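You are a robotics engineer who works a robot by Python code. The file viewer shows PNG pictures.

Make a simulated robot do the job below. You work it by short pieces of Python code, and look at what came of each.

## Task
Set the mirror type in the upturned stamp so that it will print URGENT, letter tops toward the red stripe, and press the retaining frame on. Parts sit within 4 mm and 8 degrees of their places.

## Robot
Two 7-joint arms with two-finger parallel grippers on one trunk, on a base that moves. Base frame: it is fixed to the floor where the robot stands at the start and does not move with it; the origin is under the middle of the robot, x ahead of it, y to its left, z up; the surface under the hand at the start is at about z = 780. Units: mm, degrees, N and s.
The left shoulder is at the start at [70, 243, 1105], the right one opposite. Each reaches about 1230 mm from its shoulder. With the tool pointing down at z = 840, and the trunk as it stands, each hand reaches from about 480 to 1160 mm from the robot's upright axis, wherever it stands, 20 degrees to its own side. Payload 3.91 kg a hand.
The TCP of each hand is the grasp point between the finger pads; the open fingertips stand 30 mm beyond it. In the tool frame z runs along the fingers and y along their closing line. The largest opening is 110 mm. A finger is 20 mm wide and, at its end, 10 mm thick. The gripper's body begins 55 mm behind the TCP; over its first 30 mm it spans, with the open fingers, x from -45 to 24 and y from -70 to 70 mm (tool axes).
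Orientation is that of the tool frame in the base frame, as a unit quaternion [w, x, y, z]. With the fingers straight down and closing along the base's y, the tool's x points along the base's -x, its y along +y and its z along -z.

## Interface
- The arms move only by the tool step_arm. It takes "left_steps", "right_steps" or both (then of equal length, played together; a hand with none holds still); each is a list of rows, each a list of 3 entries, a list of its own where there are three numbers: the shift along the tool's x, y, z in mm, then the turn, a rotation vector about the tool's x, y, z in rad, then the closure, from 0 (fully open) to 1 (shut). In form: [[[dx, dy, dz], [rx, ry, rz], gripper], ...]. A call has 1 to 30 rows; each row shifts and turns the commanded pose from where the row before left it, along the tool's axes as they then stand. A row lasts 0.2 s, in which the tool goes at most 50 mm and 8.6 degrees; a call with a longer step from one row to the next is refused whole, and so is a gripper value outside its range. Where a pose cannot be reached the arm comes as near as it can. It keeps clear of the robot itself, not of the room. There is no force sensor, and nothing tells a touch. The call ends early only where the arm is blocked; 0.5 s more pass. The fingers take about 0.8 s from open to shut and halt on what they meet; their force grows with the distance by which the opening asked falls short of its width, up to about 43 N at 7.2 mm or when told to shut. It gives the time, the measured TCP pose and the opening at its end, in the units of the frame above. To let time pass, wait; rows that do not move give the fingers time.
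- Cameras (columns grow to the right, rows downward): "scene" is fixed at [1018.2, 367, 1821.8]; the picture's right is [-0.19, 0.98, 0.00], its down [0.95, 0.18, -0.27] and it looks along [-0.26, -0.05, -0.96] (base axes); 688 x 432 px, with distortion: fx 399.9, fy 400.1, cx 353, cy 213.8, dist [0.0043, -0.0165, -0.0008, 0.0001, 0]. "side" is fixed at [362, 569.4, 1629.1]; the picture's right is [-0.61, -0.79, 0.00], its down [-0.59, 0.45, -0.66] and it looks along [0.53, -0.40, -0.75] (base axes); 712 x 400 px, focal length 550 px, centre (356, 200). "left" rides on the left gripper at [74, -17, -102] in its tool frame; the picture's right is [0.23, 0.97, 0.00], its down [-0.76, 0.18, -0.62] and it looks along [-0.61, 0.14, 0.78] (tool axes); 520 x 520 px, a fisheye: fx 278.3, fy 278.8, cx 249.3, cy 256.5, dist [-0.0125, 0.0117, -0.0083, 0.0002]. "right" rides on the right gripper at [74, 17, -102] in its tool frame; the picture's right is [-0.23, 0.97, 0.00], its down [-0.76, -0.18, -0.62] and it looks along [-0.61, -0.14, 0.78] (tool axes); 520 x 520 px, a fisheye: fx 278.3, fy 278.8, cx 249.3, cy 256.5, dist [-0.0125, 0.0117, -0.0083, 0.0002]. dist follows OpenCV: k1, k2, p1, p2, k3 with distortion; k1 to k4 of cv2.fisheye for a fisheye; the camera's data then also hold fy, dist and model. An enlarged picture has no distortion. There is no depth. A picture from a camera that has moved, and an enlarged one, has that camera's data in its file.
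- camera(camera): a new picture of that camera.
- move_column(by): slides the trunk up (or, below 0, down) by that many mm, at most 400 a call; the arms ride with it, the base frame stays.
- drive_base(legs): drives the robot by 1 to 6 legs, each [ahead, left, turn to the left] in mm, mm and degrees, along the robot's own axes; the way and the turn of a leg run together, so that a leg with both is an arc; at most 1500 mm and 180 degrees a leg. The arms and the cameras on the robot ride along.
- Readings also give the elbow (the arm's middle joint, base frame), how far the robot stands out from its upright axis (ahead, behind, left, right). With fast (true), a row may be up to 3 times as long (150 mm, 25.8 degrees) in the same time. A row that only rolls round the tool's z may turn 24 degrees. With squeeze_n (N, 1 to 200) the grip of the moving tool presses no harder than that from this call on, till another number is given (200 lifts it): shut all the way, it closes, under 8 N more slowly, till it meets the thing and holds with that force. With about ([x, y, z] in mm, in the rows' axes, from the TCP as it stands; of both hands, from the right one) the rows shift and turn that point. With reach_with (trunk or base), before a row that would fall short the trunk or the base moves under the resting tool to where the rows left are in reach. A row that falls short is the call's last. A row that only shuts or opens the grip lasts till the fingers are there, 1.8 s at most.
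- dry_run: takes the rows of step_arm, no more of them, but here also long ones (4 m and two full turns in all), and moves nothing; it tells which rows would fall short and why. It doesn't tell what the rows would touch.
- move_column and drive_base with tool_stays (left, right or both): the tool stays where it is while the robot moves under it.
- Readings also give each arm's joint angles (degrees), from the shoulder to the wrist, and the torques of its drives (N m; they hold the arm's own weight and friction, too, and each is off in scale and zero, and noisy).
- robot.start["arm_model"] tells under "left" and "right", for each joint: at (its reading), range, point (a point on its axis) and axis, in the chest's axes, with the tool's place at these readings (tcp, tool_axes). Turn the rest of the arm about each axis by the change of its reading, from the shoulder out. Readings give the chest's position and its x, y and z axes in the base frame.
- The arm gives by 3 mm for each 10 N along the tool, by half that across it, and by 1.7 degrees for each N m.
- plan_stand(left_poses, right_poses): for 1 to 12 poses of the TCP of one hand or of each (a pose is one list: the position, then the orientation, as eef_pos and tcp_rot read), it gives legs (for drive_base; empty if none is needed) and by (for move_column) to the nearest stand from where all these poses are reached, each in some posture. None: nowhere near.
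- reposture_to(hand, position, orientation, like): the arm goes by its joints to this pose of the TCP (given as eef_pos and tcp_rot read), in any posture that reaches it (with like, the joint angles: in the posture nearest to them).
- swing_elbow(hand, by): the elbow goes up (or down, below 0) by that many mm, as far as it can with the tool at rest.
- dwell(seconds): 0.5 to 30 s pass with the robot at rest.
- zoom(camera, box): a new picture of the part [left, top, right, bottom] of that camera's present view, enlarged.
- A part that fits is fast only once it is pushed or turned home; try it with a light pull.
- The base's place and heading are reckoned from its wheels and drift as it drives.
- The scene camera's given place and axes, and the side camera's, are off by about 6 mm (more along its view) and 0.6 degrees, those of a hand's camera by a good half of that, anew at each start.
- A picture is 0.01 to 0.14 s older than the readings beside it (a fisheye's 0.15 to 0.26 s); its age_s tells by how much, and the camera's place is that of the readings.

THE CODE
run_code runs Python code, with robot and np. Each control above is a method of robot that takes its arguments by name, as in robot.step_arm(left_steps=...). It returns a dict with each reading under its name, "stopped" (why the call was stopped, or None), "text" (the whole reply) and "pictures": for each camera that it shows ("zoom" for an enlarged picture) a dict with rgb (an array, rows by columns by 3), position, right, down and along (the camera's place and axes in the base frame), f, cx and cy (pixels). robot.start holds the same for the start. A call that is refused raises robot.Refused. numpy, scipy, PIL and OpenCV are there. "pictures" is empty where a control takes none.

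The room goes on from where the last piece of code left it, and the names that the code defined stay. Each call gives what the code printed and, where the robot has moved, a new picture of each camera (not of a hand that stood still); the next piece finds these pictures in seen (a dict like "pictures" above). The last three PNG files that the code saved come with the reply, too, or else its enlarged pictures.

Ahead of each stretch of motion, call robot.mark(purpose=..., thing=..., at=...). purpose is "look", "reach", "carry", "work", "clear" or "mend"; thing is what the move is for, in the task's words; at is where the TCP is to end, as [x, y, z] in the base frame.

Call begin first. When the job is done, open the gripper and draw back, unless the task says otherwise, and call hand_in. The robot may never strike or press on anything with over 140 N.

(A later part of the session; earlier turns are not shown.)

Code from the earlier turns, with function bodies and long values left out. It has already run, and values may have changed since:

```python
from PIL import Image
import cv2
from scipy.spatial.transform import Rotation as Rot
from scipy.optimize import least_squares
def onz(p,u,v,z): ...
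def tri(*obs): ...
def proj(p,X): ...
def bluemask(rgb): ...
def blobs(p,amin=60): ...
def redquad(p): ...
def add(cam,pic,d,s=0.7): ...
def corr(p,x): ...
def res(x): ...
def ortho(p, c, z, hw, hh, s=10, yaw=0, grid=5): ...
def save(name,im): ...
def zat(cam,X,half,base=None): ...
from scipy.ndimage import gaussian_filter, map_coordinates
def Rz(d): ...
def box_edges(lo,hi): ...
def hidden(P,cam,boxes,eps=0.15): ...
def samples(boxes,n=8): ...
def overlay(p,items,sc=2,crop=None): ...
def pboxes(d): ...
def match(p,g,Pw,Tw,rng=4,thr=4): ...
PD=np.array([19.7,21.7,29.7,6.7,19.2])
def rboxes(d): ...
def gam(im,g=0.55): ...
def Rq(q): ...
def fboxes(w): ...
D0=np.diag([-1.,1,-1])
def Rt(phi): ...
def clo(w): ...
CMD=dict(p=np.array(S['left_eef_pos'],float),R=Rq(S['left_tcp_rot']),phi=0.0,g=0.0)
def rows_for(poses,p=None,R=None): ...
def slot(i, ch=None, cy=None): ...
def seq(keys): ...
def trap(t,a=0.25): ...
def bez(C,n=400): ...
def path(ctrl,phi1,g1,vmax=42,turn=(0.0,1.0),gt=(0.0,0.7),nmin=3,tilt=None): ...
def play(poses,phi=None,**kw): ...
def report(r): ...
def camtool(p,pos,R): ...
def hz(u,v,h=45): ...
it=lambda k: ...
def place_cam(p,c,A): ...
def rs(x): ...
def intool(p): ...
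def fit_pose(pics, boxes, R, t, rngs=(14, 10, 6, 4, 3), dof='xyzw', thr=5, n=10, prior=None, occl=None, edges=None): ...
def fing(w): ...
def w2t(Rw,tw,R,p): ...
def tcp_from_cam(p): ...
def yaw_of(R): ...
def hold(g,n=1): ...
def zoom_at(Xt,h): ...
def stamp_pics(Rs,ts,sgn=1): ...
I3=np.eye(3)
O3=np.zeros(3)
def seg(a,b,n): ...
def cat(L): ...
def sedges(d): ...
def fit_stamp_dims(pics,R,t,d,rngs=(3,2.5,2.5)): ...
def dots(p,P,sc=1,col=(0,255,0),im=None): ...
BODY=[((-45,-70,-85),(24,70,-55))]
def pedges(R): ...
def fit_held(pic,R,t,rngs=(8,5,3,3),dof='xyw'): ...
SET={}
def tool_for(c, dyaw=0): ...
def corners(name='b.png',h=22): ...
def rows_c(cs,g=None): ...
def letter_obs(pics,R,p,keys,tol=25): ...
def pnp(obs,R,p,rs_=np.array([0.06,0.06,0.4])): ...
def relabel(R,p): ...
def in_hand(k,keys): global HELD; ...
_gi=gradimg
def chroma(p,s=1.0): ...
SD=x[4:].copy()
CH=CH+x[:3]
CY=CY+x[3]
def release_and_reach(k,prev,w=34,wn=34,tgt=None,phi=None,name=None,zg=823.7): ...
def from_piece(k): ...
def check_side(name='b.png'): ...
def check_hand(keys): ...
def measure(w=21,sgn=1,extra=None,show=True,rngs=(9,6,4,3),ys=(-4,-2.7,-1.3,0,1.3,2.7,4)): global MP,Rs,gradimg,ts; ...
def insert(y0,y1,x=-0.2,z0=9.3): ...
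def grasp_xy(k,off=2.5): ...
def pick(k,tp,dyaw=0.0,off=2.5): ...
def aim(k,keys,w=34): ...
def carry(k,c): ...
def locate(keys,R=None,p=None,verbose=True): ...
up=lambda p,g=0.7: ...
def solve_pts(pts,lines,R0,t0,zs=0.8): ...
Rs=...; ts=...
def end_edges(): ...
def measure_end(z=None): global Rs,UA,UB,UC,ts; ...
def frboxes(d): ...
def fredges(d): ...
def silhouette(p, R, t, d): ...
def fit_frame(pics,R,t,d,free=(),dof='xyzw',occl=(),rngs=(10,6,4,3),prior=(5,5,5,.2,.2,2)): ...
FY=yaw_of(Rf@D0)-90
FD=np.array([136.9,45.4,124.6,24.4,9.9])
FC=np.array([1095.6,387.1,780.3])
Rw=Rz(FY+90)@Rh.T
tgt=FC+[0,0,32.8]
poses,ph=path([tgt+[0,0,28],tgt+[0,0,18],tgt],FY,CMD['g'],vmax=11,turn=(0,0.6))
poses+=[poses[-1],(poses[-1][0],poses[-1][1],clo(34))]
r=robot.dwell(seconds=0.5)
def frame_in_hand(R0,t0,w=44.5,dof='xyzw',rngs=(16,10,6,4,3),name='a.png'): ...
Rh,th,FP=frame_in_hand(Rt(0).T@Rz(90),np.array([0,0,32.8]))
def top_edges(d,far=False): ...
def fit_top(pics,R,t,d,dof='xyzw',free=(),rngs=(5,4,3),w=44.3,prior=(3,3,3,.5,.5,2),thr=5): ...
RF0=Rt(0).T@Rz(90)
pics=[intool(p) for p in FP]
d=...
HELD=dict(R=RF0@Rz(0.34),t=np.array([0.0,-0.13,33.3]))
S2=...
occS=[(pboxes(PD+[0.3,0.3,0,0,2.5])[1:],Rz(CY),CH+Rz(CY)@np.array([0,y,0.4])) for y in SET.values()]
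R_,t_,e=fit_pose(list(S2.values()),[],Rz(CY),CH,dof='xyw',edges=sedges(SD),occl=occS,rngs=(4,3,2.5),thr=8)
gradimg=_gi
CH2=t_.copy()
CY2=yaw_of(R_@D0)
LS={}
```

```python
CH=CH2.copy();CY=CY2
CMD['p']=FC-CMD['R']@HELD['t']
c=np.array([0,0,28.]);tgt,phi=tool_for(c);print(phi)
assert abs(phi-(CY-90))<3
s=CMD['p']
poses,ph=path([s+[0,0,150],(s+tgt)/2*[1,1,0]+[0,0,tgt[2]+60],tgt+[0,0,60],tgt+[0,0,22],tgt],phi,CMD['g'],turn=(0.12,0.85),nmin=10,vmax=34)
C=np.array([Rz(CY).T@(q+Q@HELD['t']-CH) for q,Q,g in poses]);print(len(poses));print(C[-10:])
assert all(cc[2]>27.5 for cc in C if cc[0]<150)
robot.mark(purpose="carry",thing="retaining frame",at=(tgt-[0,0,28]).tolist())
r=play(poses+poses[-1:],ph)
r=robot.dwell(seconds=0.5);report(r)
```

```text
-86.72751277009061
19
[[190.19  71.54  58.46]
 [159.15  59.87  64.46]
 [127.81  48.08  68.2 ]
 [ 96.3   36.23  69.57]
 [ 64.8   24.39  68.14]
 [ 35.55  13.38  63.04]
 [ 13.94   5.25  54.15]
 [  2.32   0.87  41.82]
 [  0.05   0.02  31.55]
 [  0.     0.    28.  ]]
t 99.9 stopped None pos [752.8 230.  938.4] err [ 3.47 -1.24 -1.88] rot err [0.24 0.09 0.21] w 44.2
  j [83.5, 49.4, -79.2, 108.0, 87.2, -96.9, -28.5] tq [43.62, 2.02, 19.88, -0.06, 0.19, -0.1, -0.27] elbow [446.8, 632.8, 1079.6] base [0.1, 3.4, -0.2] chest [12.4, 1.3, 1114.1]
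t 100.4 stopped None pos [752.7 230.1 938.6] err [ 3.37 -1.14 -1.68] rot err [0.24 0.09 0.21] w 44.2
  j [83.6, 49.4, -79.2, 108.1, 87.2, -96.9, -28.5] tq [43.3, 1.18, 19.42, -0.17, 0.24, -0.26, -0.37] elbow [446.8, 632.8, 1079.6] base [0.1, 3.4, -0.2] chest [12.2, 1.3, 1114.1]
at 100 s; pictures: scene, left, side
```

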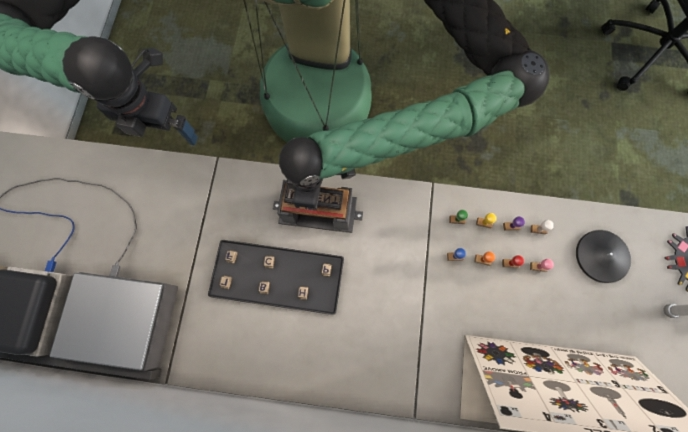

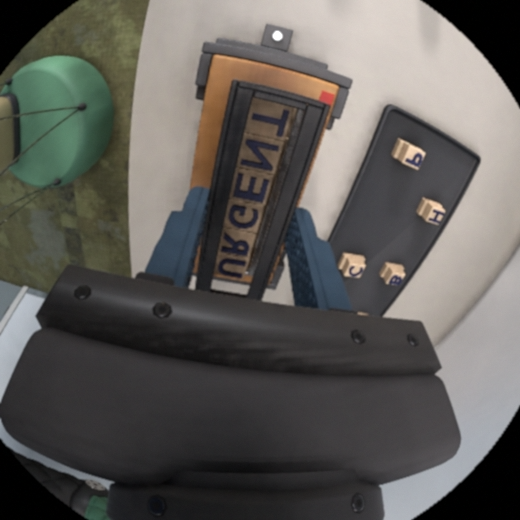

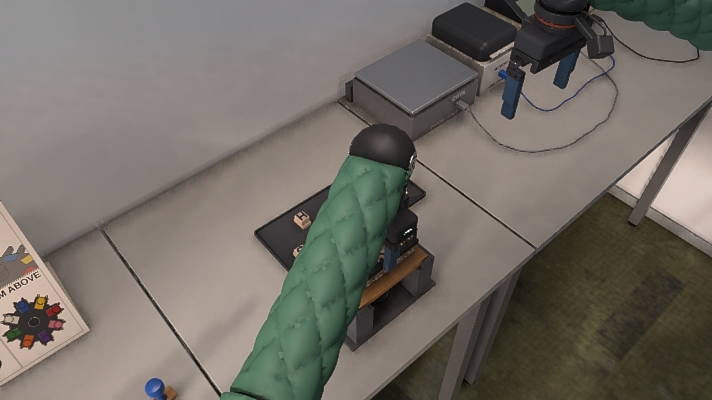

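```python
def glyph_centroid(pic,uv,tol=45):
    r_=gaussian_filter(pic['rgb'].astype(float),(1,1,0));f=(r_[...,2]-r_[...,0])/(r_.sum(-1)+15);g=(r_[...,2]-r_[...,1])/(r_.sum(-1)+15)
    m=((g>0.035)&(f>0.02)&((r_[...,1]-r_[...,0])/(r_.sum(-1)+15)<0.05)).astype(np.uint8)
    m=cv2.morphologyEx(m,cv2.MORPH_OPEN,np.ones((3,3),np.uint8))
    n,l,s,c=cv2.connectedComponentsWithStats(m)
    b=[(np.linalg.norm(c[i]-uv),i) for i in range(1,n) if s[i,4]>1200]
    if not b or min(b)[0]>tol: return None,None,m
    i=min(b)[1];return c[i],s[i,4],(l==i)
def measure_frame(keys='TNEGRU',refit=True):
    global Rs,ts,HELD,GP
    Rs0,ts0=w2t(Rz(CY),CH,CMD['R'],CMD['p']);ob=[];ims=[];GP={}
    for k in keys:
        Xt=ts0+Rs0@LS[k];pic=zoom_at(Xt,40);q=intool(pic);uv=proj(q,Xt)[0];GP[k]=q
        c,a,m=glyph_centroid(pic,uv)
        im=gam(pic['rgb'],0.55).copy()
        if c is not None:
            ob.append((q,k,c));cs,_=cv2.findContours(m.astype(np.uint8),cv2.RETR_LIST,cv2.CHAIN_APPROX_NONE);cv2.drawContours(im,cs,-1,(0,255,0),1)
        ims.append(im[60:460,60:460])
    while len(ims)<6: ims.append(ims[0]*0)
    def f(x):
        R=Rs0@Rz(x[3]);t=ts0+Rs0@x[:3]
        return np.concatenate([(proj(q,t+R@LS[k])[0]-c) for q,k,c in ob])
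    so=least_squares(f,np.zeros(4),loss='soft_l1',f_scale=1.5);Rs=Rs0@Rz(so.x[3]);ts=ts0+Rs0@so.x[:3]
    print([k for q,k,c in ob],'res',so.fun)
    if refit:
        FP=[zoom_at(HELD['t']+HELD['R']@np.array([0,y,10]),h) for y,h in ((58,55),(22,60),(-25,55))];pics=[intool(p) for p in FP]
        R_,t_,d,e=fit_top(pics,HELD['R'],HELD['t'],FD,'xyzuw',rngs=(5,4,3),thr=3,prior=(1,1,.3,.5,.5,1));print('in hand',t_,np.degrees(Rot.from_matrix(RF0.T@R_).as_rotvec()),e)
        save('b.png',gam(np.hstack([dots(p,top_edges(FD)[0]@HELD['R'].T+HELD['t']) for p in pics]),0.6))
    Rw=Rz(CY)@Rs.T;pw=CH-Rw@ts;print('shift vs plan',pw-CMD['p']);relabel(Rw,pw)
    print('frame in channel',Rs.T@(HELD['t']-ts),np.degrees(Rot.from_matrix(Rs.T@HELD['R']).as_rotvec()))
    save('a.png',np.vstack([np.hstack(ims[:3]),np.hstack(ims[3:])]))
measure_frame()
Rw_,pw_=locate('PHCB');print('by tray letters',Rz(CY).T@(pw_+Rw_@HELD['t']-CH))
```

```text
['T', 'N', 'E', 'G', 'R', 'U'] res [ 0.09 -0.54 -0.29  1.56 -0.46 -0.69  0.52 -0.13  3.    0.27 -2.2  -0.1 ]
in hand [-0.01 -0.26 33.73] [0.12 0.   0.24] (0.24, 190)
shift vs plan [ 1.18 -0.13 -1.97]
frame in channel [ 1.17 -0.2  26.03] [ 0.    0.   -0.09]
letters ['P', 'H', 'C', 'B'] shift [-1.   -0.54 -0.68 -0.    0.    0.27] res [-0.02  0.12 -0.15 -0.28 -0.21  0.38  0.46 -0.31]
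by tray letters [ 0.14 -0.68 25.35]
at 100 s; pictures: b.png, a.png
```

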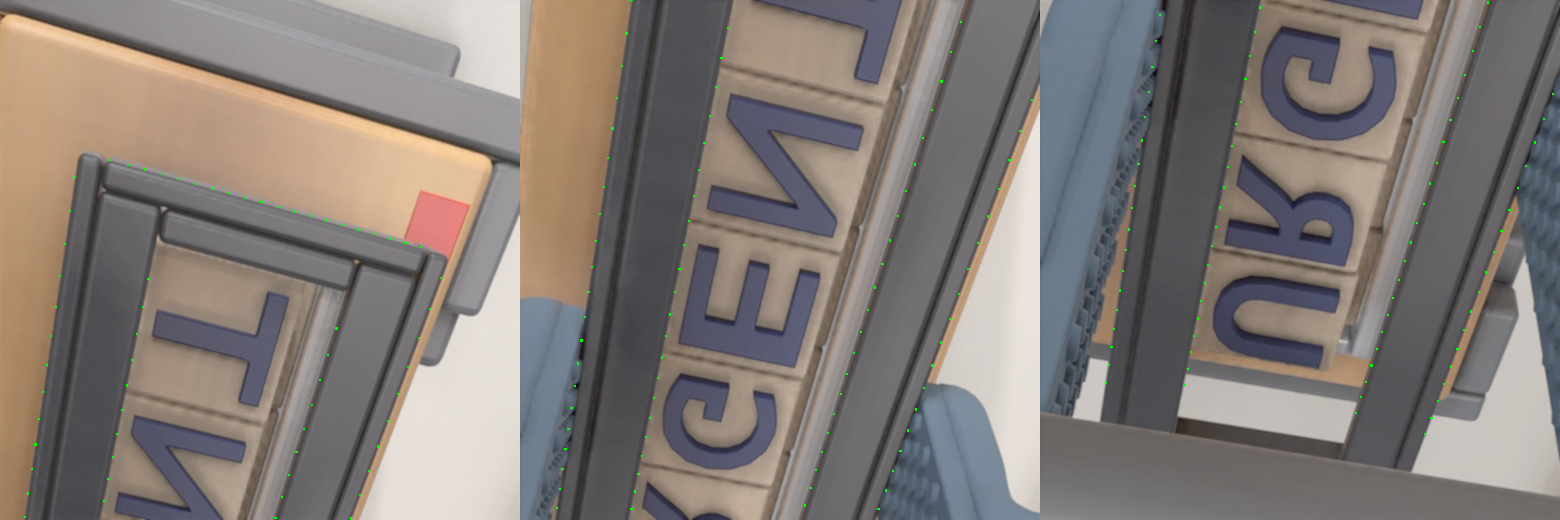

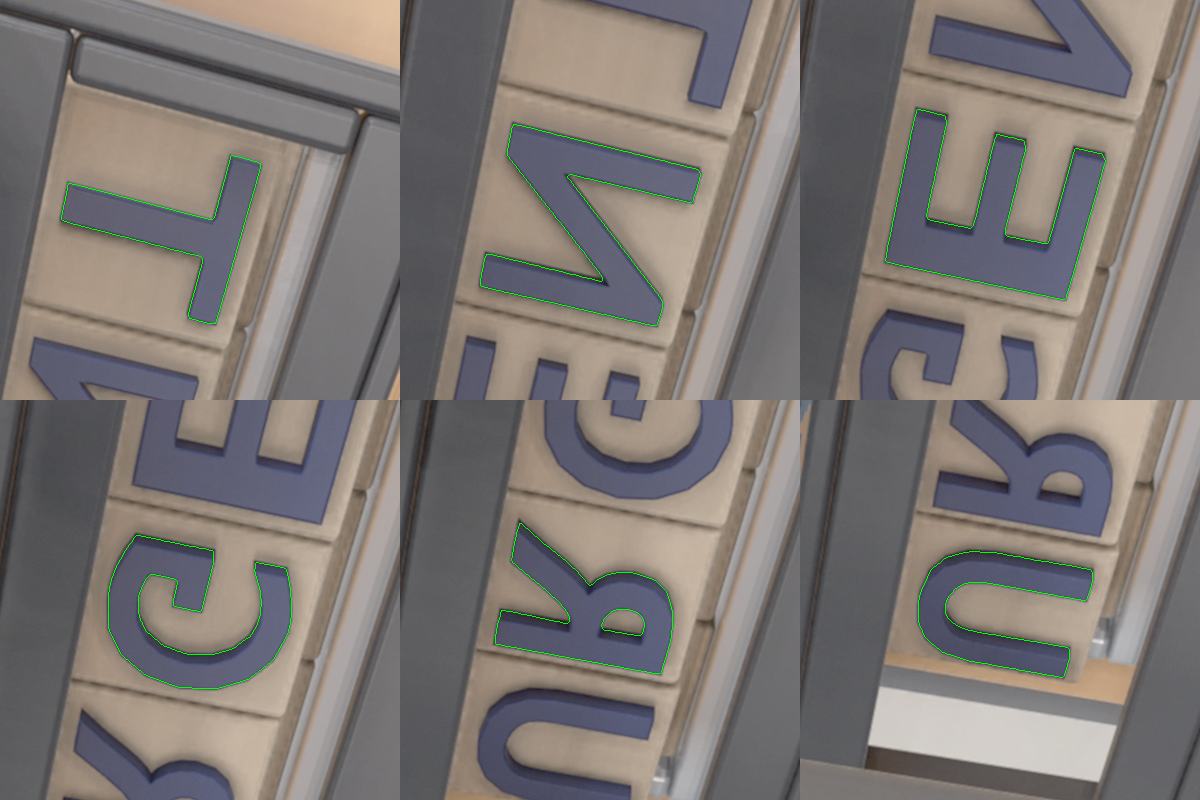

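```python
HELD=dict(R=RF0@Rz(0.3),t=np.array([0.0,-0.18,33.45]))
poses,ph=rows_c([(0.5,-0.1,23.5),(0,0,19),(-0.1,0,16.2),(-0.1,0,15.7),(-0.1,0,15.7),(-0.1,0,15.7)])
r=play(poses,ph)
measure_frame()
```

```text
t 101.7 stopped None pos [750.9 230.  928.3] err [ 1.62 -1.24  0.17] rot err [0.24 0.09 0.17] w 44.2
  j [82.8, 49.5, -79.4, 108.2, 86.6, -96.3, -28.5] tq [43.03, 1.83, 19.47, -0.04, 0.18, -0.21, -0.31] elbow [444.8, 631.7, 1074.2] base [0.1, 3.4, -0.2] chest [12.3, 1.3, 1114.1]
['T', 'N', 'E', 'G', 'R', 'U'] res [-0.02 -1.53 -0.25  2.26 -0.13  0.4   0.24 -0.58  3.9   0.61 -2.66 -0.84]
in hand [-0.05 -0.21 33.17] [-0.19 -0.    0.24] (0.23, 192)
shift vs plan [ 0.44 -0.17  0.45]
frame in channel [ 0.33 -0.2  16.15] [ 0.    0.   -0.12]
at 102 s; pictures: scene, left, side, b.png, a.png
```

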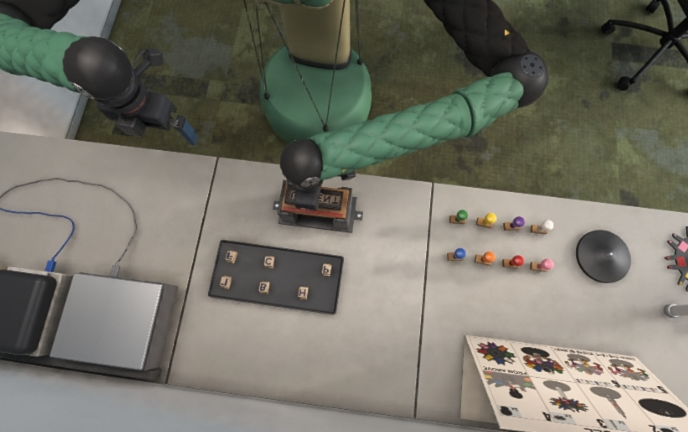

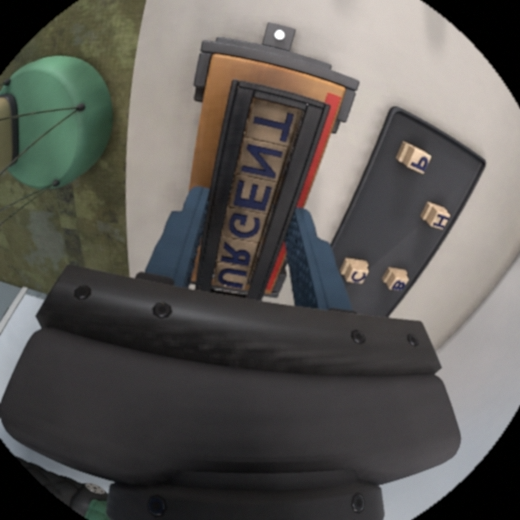

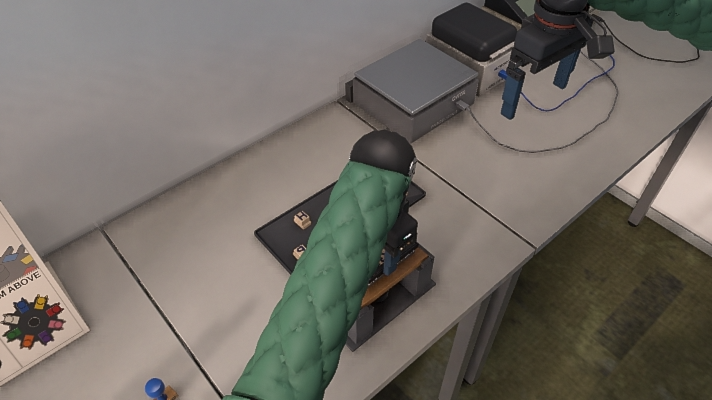

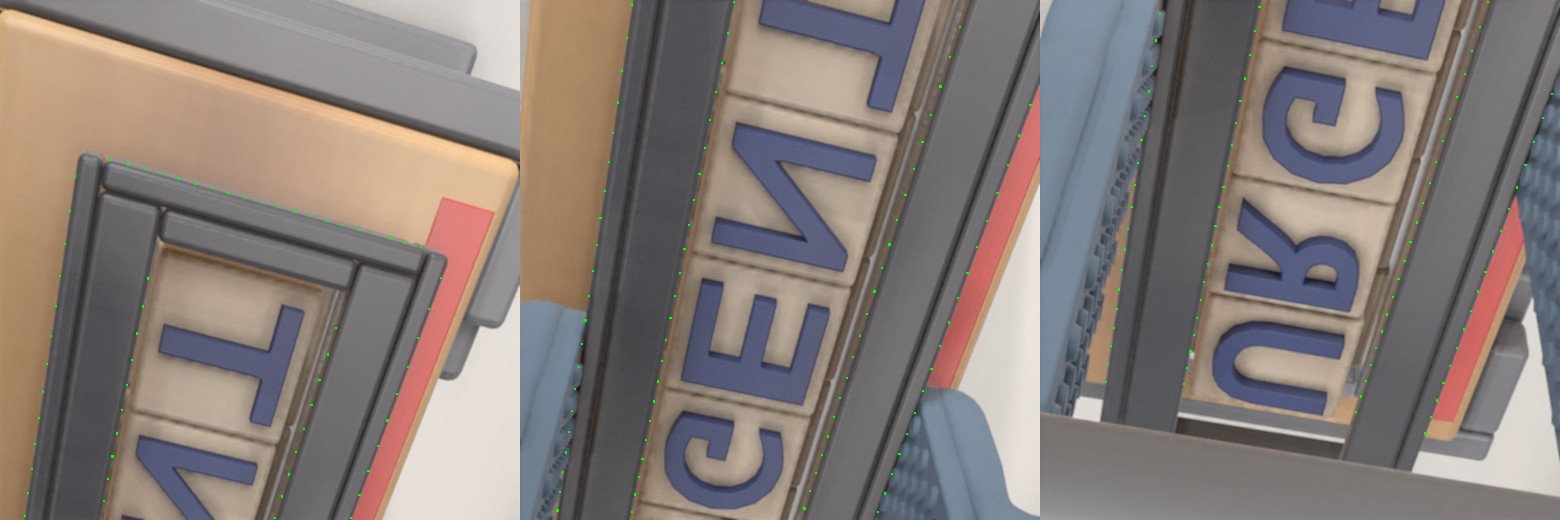

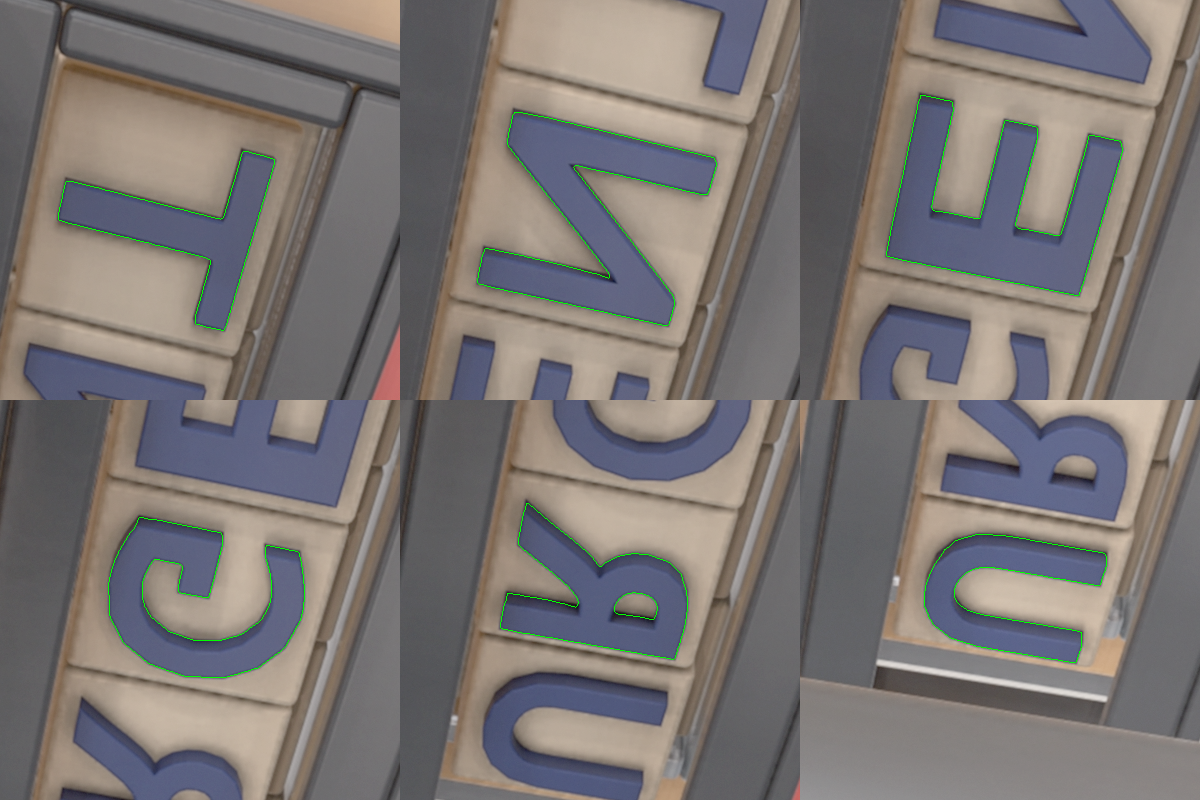

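```python
poses,ph=rows_c([(0,0.1,14.5),(-0.05,0.2,11.5),(-0.05,0.2,9),(-0.05,0.2,8.3),(-0.05,0.2,8.3),(-0.05,0.2,8.3)])
r=play(poses,ph)
measure_frame()
```

```text
t 103.2 stopped None pos [750.9 230.4 921.2] err [ 1.58 -1.04  0.47] rot err [0.24 0.09 0.17] w 44.2
  j [82.3, 49.6, -79.6, 108.3, 86.1, -95.8, -28.5] tq [43.08, 1.43, 19.8, -0.06, 0.17, -0.16, -0.32] elbow [446.2, 631.0, 1070.1] base [0.1, 3.4, -0.2] chest [12.2, 1.3, 1114.1]
['T', 'N', 'E', 'G', 'R', 'U'] res [ 0.2  -1.35 -0.37  2.33 -0.5   0.05  0.49 -0.18  4.24  0.6  -2.48 -1.03]
in hand [-0.   -0.23 33.02] [-0.01 -0.    0.24] (0.23, 189)
shift vs plan [-0.31 -0.11  0.62]
frame in channel [-0.37  0.11  8.92] [ 0.    0.   -0.16]
at 103 s; pictures: scene, left, side, b.png, a.png
```

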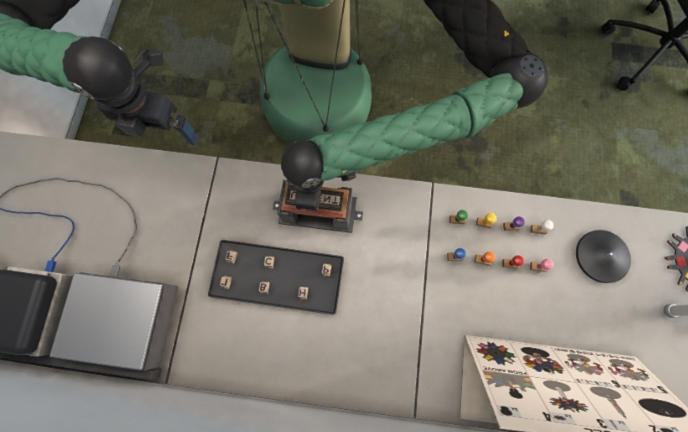

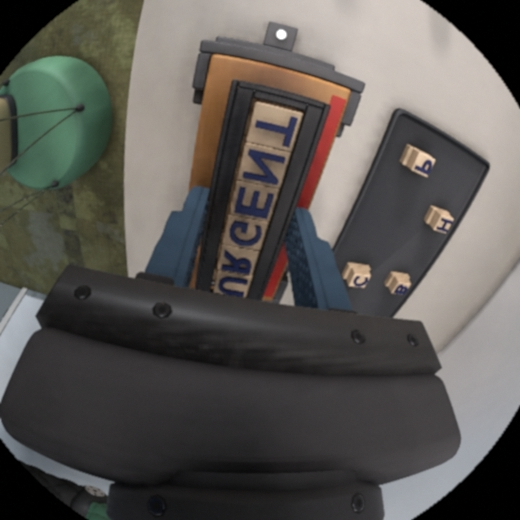

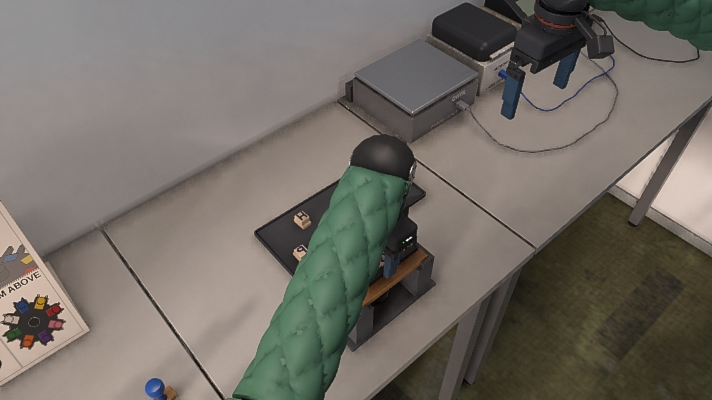

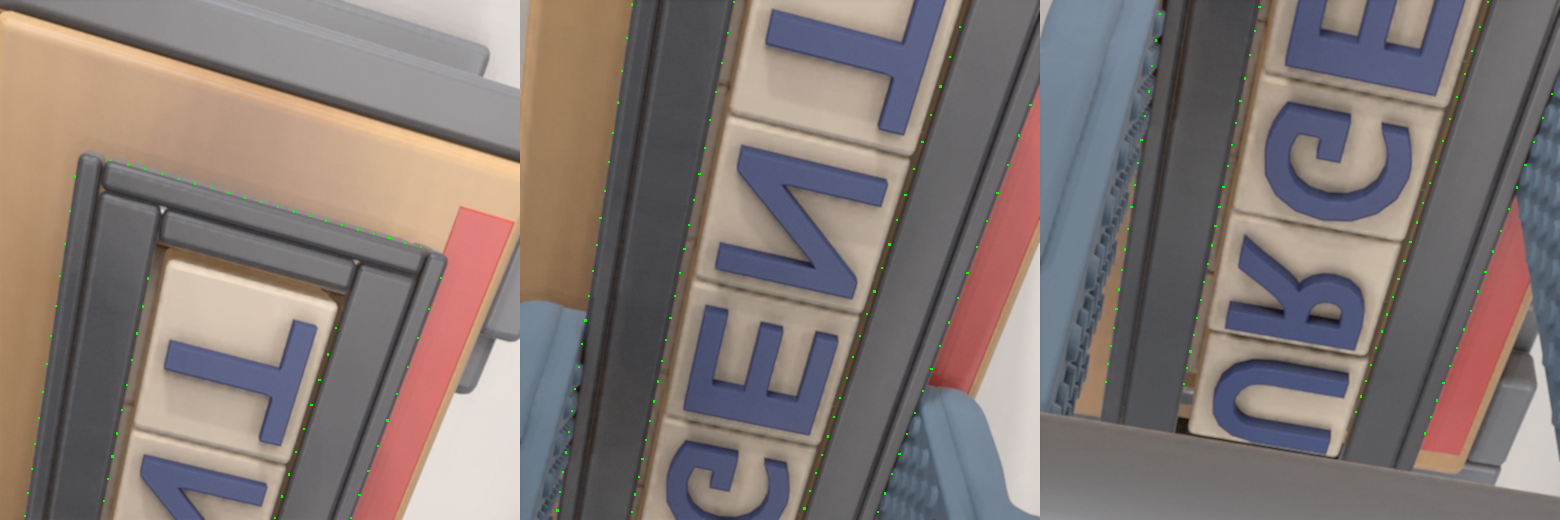

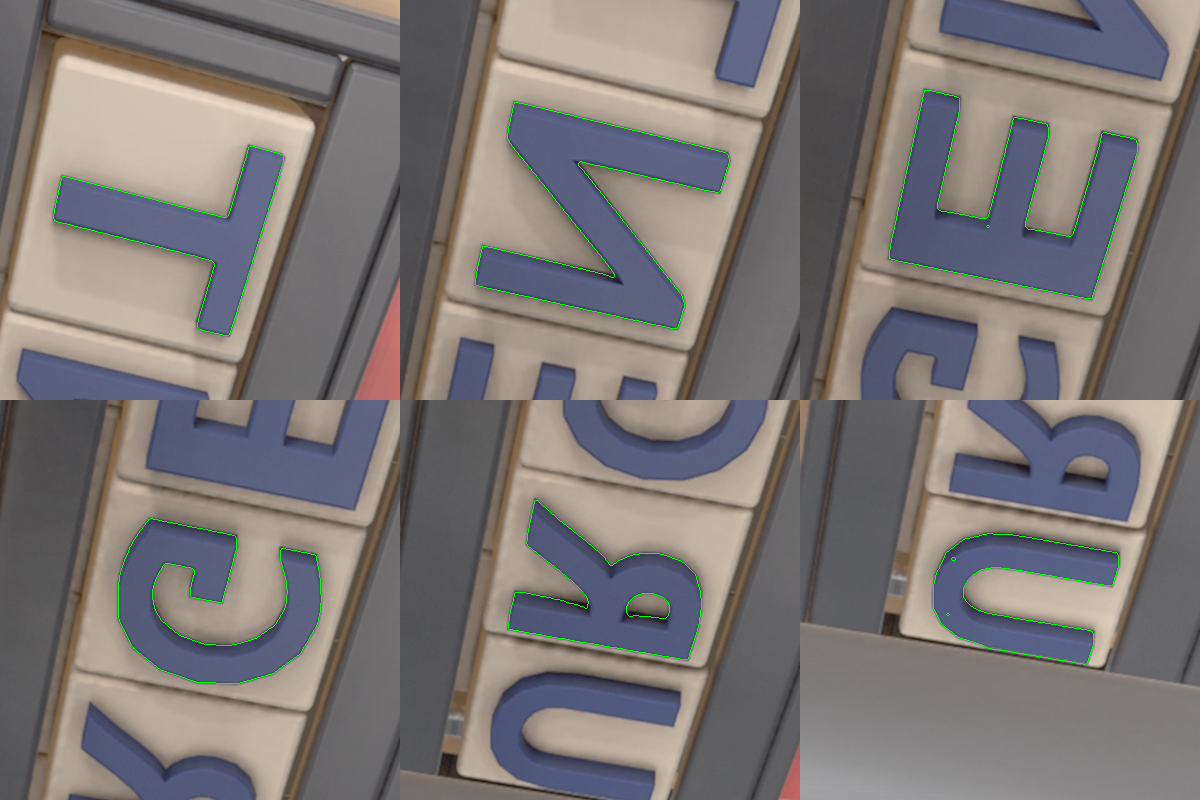

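```python
poses,ph=rows_c([(0.1,0.05,8.2),(0.1,0,6.8),(0.05,0,4.8),(0,0,2.5),(0,0,1.0),(0,0,1.0),(0,0,1.0)])
r=play(poses,ph)
measure_frame('TNEGR')
```

```text
t 104.7 stopped None pos [751.9 229.8 913. ] err [ 2.52 -1.44 -0.43] rot err [ 0.33 -0.15  0.58] w 44.2
  j [81.8, 49.7, -79.8, 108.4, 85.3, -95.3, -28.1] tq [43.22, 4.06, 19.47, -1.04, -0.26, -0.73, -0.22] elbow [444.6, 630.5, 1065.9] base [0.1, 3.4, -0.2] chest [12.0, 1.3, 1113.5]
['T', 'N', 'E', 'G', 'R'] res [ 1.32 -0.6  -0.29  2.42 -1.38 -0.21 -1.05 -1.03  3.02  0.3 ]
in hand [-0.07 -0.24 32.79] [-0.33 -0.    0.24] (0.26, 181)
shift vs plan [ 0.15  0.05 -0.04]
frame in channel [0.15 0.04 0.96] [0.   0.   0.38]
at 105 s; pictures: scene, left, side, b.png, a.png
```

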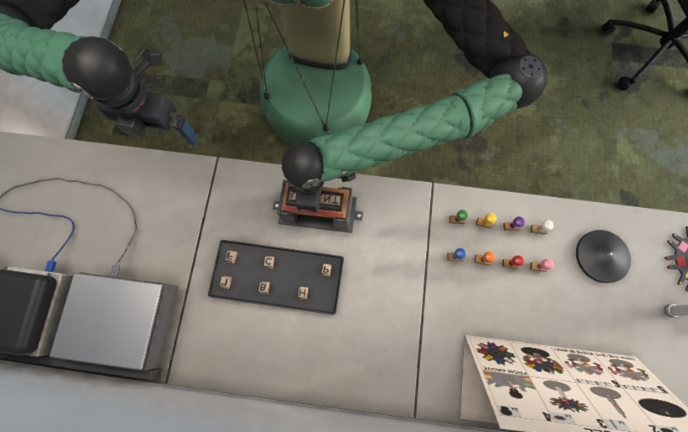

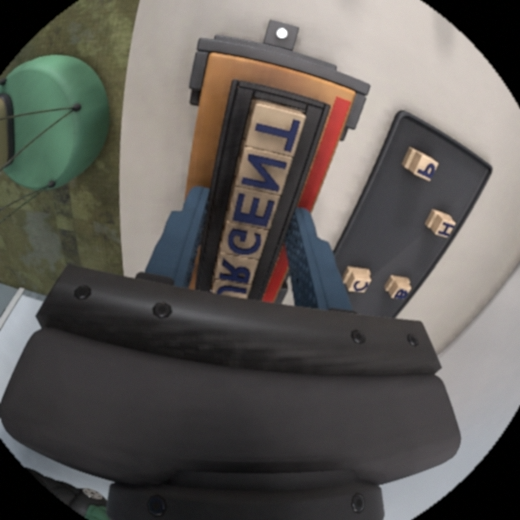

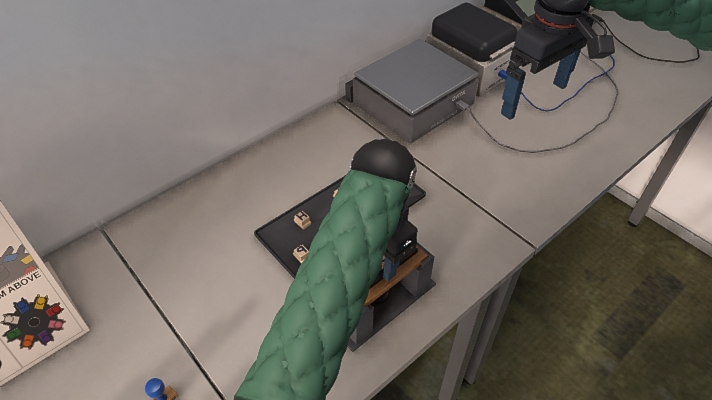

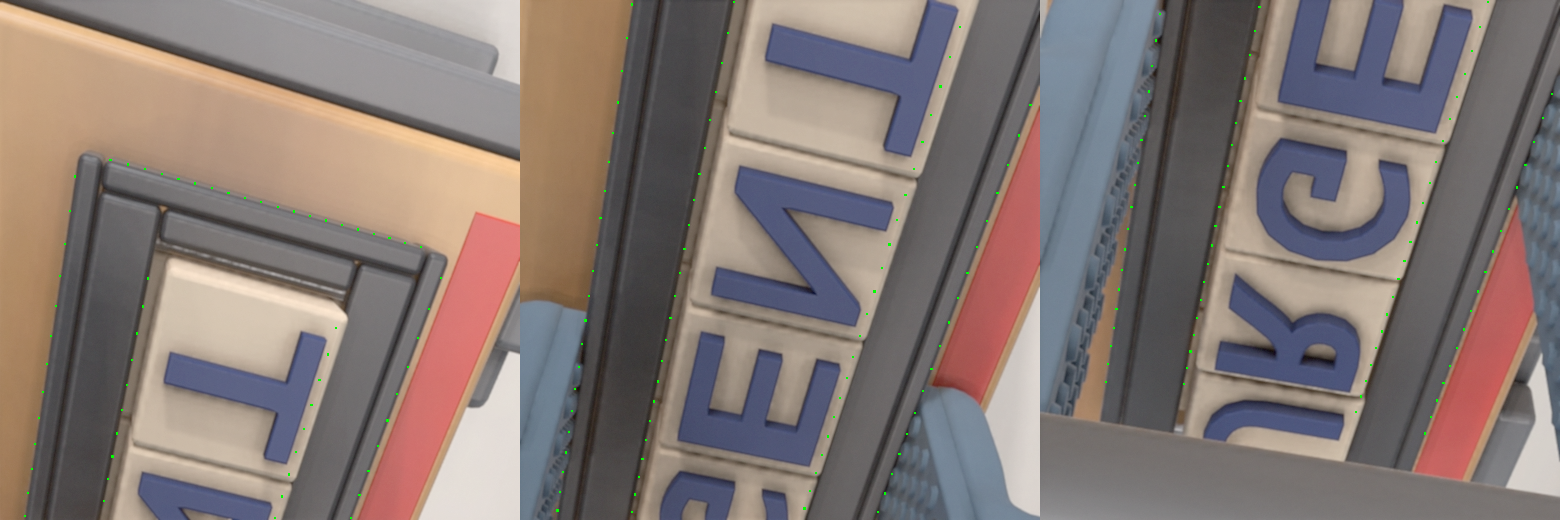

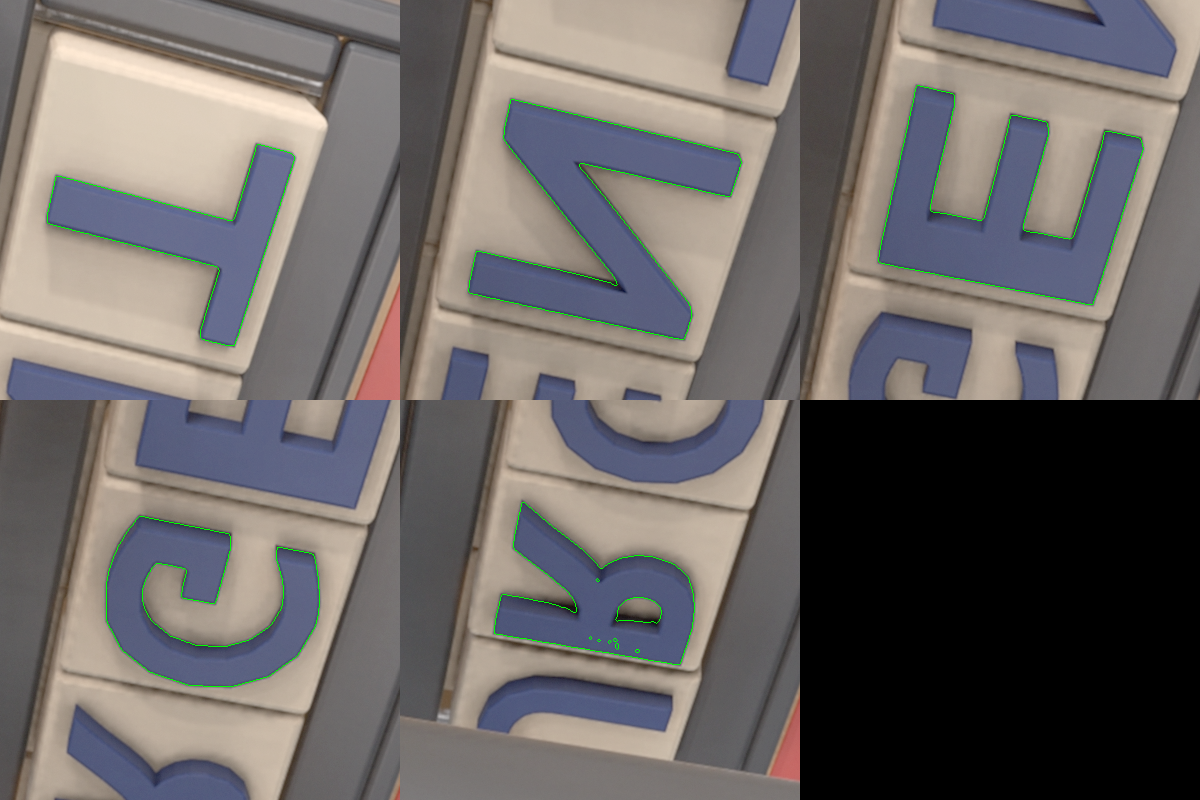

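```python
P0=CMD['p'].copy();R0_=CMD['R'].copy();g=CMD['g']
robot.mark(purpose="work",thing="retaining frame",at=(P0-[0,0,1]).tolist())
r=play([(P0-[0,0,d],R0_,g) for d in (1.5,3.5,6,8.5,10,10,10)])
print(r['text'][:300])
sv=dict(CMD);CMD['p']=P0-[0,0,1]
measure_frame('TNEGR')
CMD.update(sv)
p=zat('scene',CH+[0,0,10],45);save('c.png',gam(np.array(Image.fromarray(p['rgb']).resize((1376,866),Image.BICUBIC)),0.7))
```

```text
t 106.2 stopped None pos [752.  229.8 912.9] err [ 2.47 -1.5   9.51] rot err [0.32 0.01 0.2 ] w 44.2
  j [81.6, 49.5, -79.7, 108.0, 85.3, -95.4, -28.3] tq [29.49, 1.23, 8.63, -1.32, -0.1, 0.35, -0.29] elbow [448.3, 629.0, 1067.0] base [0.1, 3.4, -0.2] chest [8.8, 0.1, 1113.4]
time_s: 106.2
left_eef_pos: [752.0, 229.8, 912.9]
left_tcp_rot: [-0.002, 0.683, 0.731, 0.002]
left_width: 44.2
left_joint angles: [81.6, 49.5, -79.7, 108.0, 85.3, -95.4, -28.3]
left_joint torques: [29.49, 1.23, 8.63, -1.32, -0.1, 0.35, -0.29]
left_elbow: [448.3, 629.0, 1067.0]
right_eef_pos: [736.7,
['T', 'N', 'E', 'G', 'R'] res [ 1.35 -0.94 -0.38  2.61 -1.13  0.3  -1.05 -0.92  2.54 -0.13]
in hand [-0.08 -0.24 32.79] [-0.3  -0.    0.24] (0.27, 181)
shift vs plan [-0.04 -0.26  0.67]
frame in channel [ 0.1  -0.22  0.63] [0.   0.   0.35]
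at 106 s; pictures: scene, side, b.png, a.png, c.png
```

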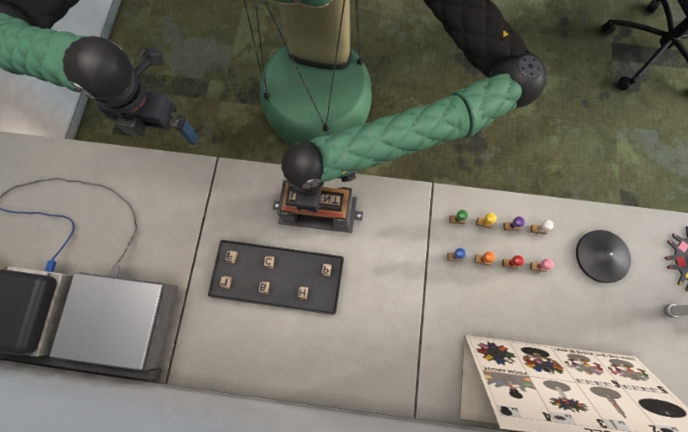

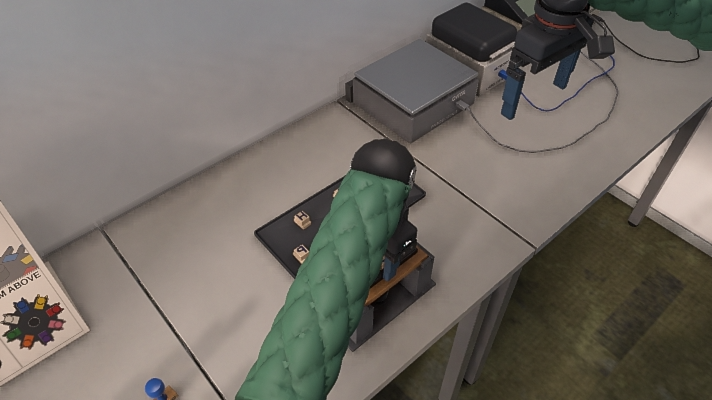

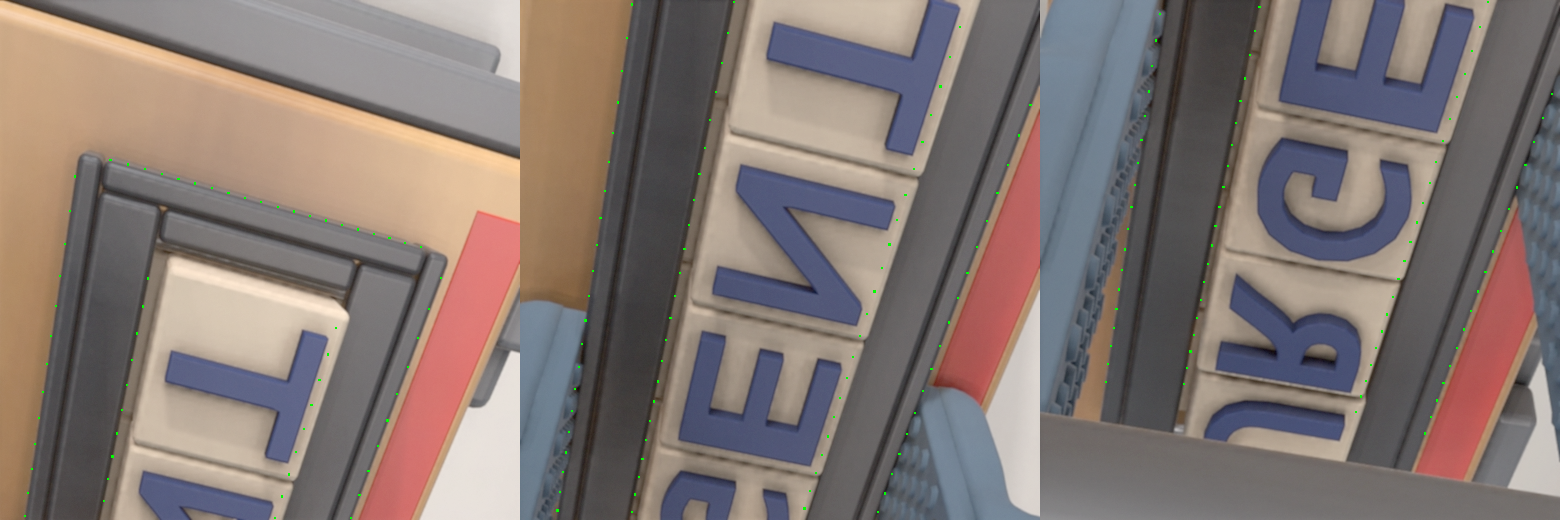

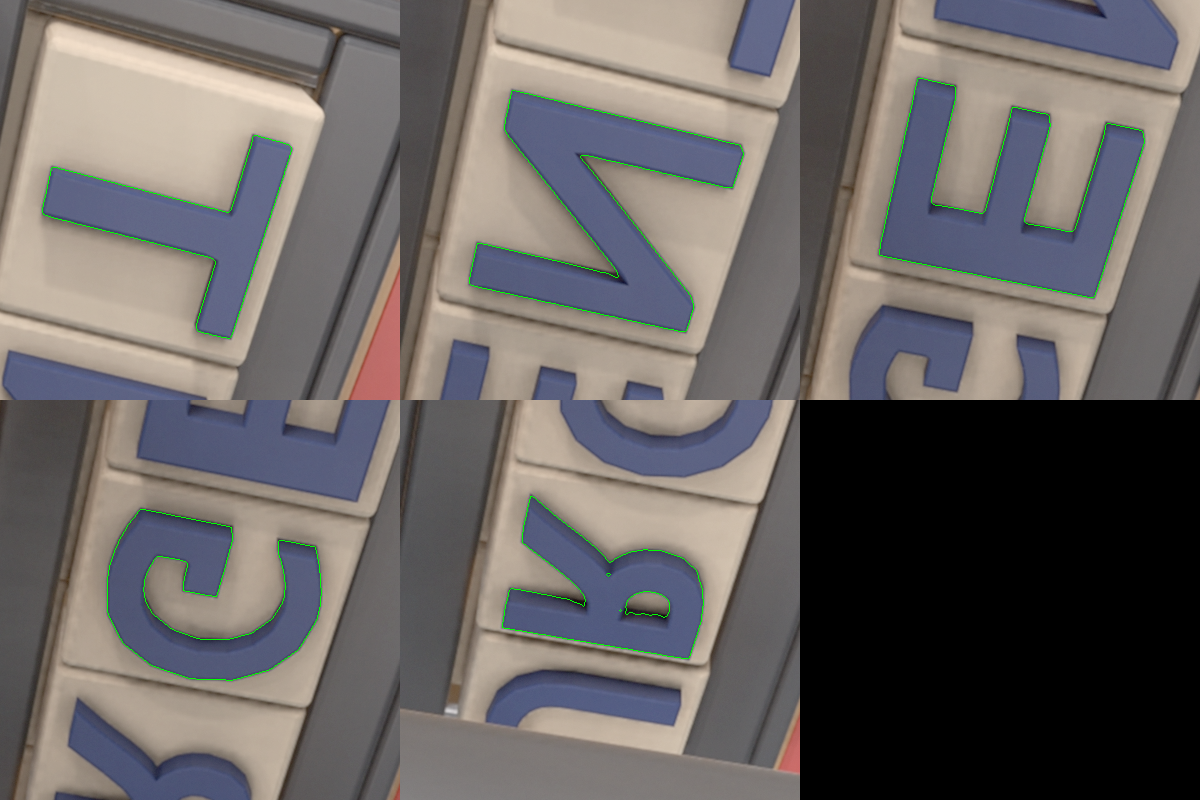

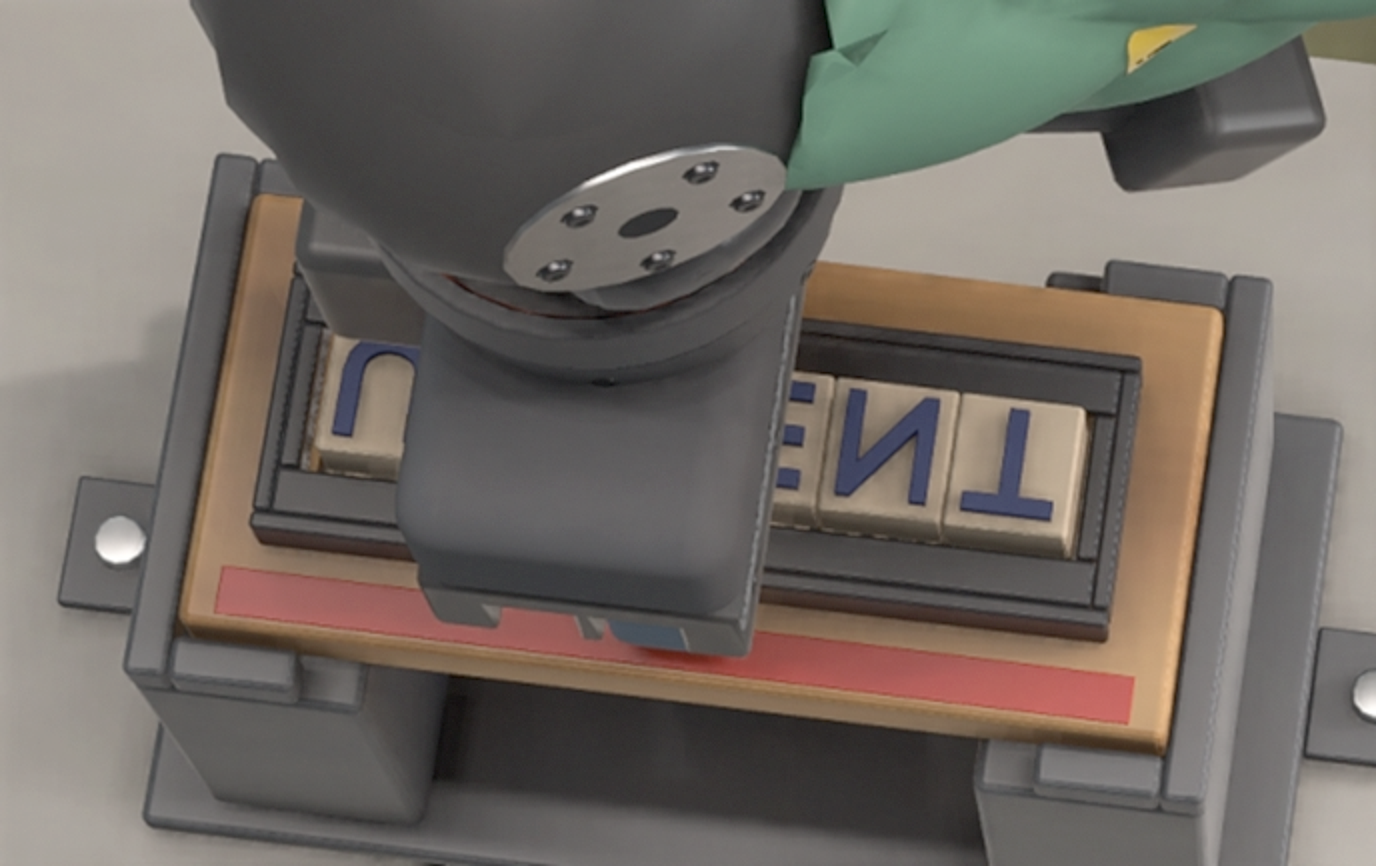

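```python
r=play([(P0-[0,0,d],R0_,g) for d in (12.5,15,17.5,19,19,19)])
sv=dict(CMD);CMD['p']=P0-[0,0,1]
measure_frame('TNEGR')
CMD.update(sv)
Rw_,pw_=locate('PHCB',R0_,P0);print('tool by tray letters',pw_)
```

```text
t 107.5 stopped None pos [752.  229.8 912.8] err [ 2.47 -1.5  18.41] rot err [ 0.26 -0.4   0.28] w 44.2
  j [81.4, 49.4, -79.7, 107.8, 85.0, -95.3, -28.4] tq [16.59, -0.08, -2.01, -2.7, -0.19, 1.02, -0.21] elbow [447.6, 628.6, 1067.0] base [0.1, 3.4, -0.2] chest [8.2, 1.5, 1113.0]
['T', 'N', 'E', 'G', 'R'] res [ 1.33 -0.92 -0.38  2.57 -1.09  0.28 -1.05 -0.95  2.48 -0.09]
in hand [-0.06 -0.23 32.86] [-0.25 -0.    0.22] (0.25, 178)
shift vs plan [-0.08 -0.29  0.55]
frame in channel [ 0.05 -0.24  0.51] [0.   0.   0.38]
letters ['P', 'H', 'C', 'B'] shift [-0.42 -0.55  0.06 -0.   -0.    0.26] res [-0.26  0.06  0.15  0.02 -0.24  0.09  0.47 -0.21]
tool by tray letters [749.12 230.75 913.45]
at 108 s; pictures: scene, side, b.png, a.png
```

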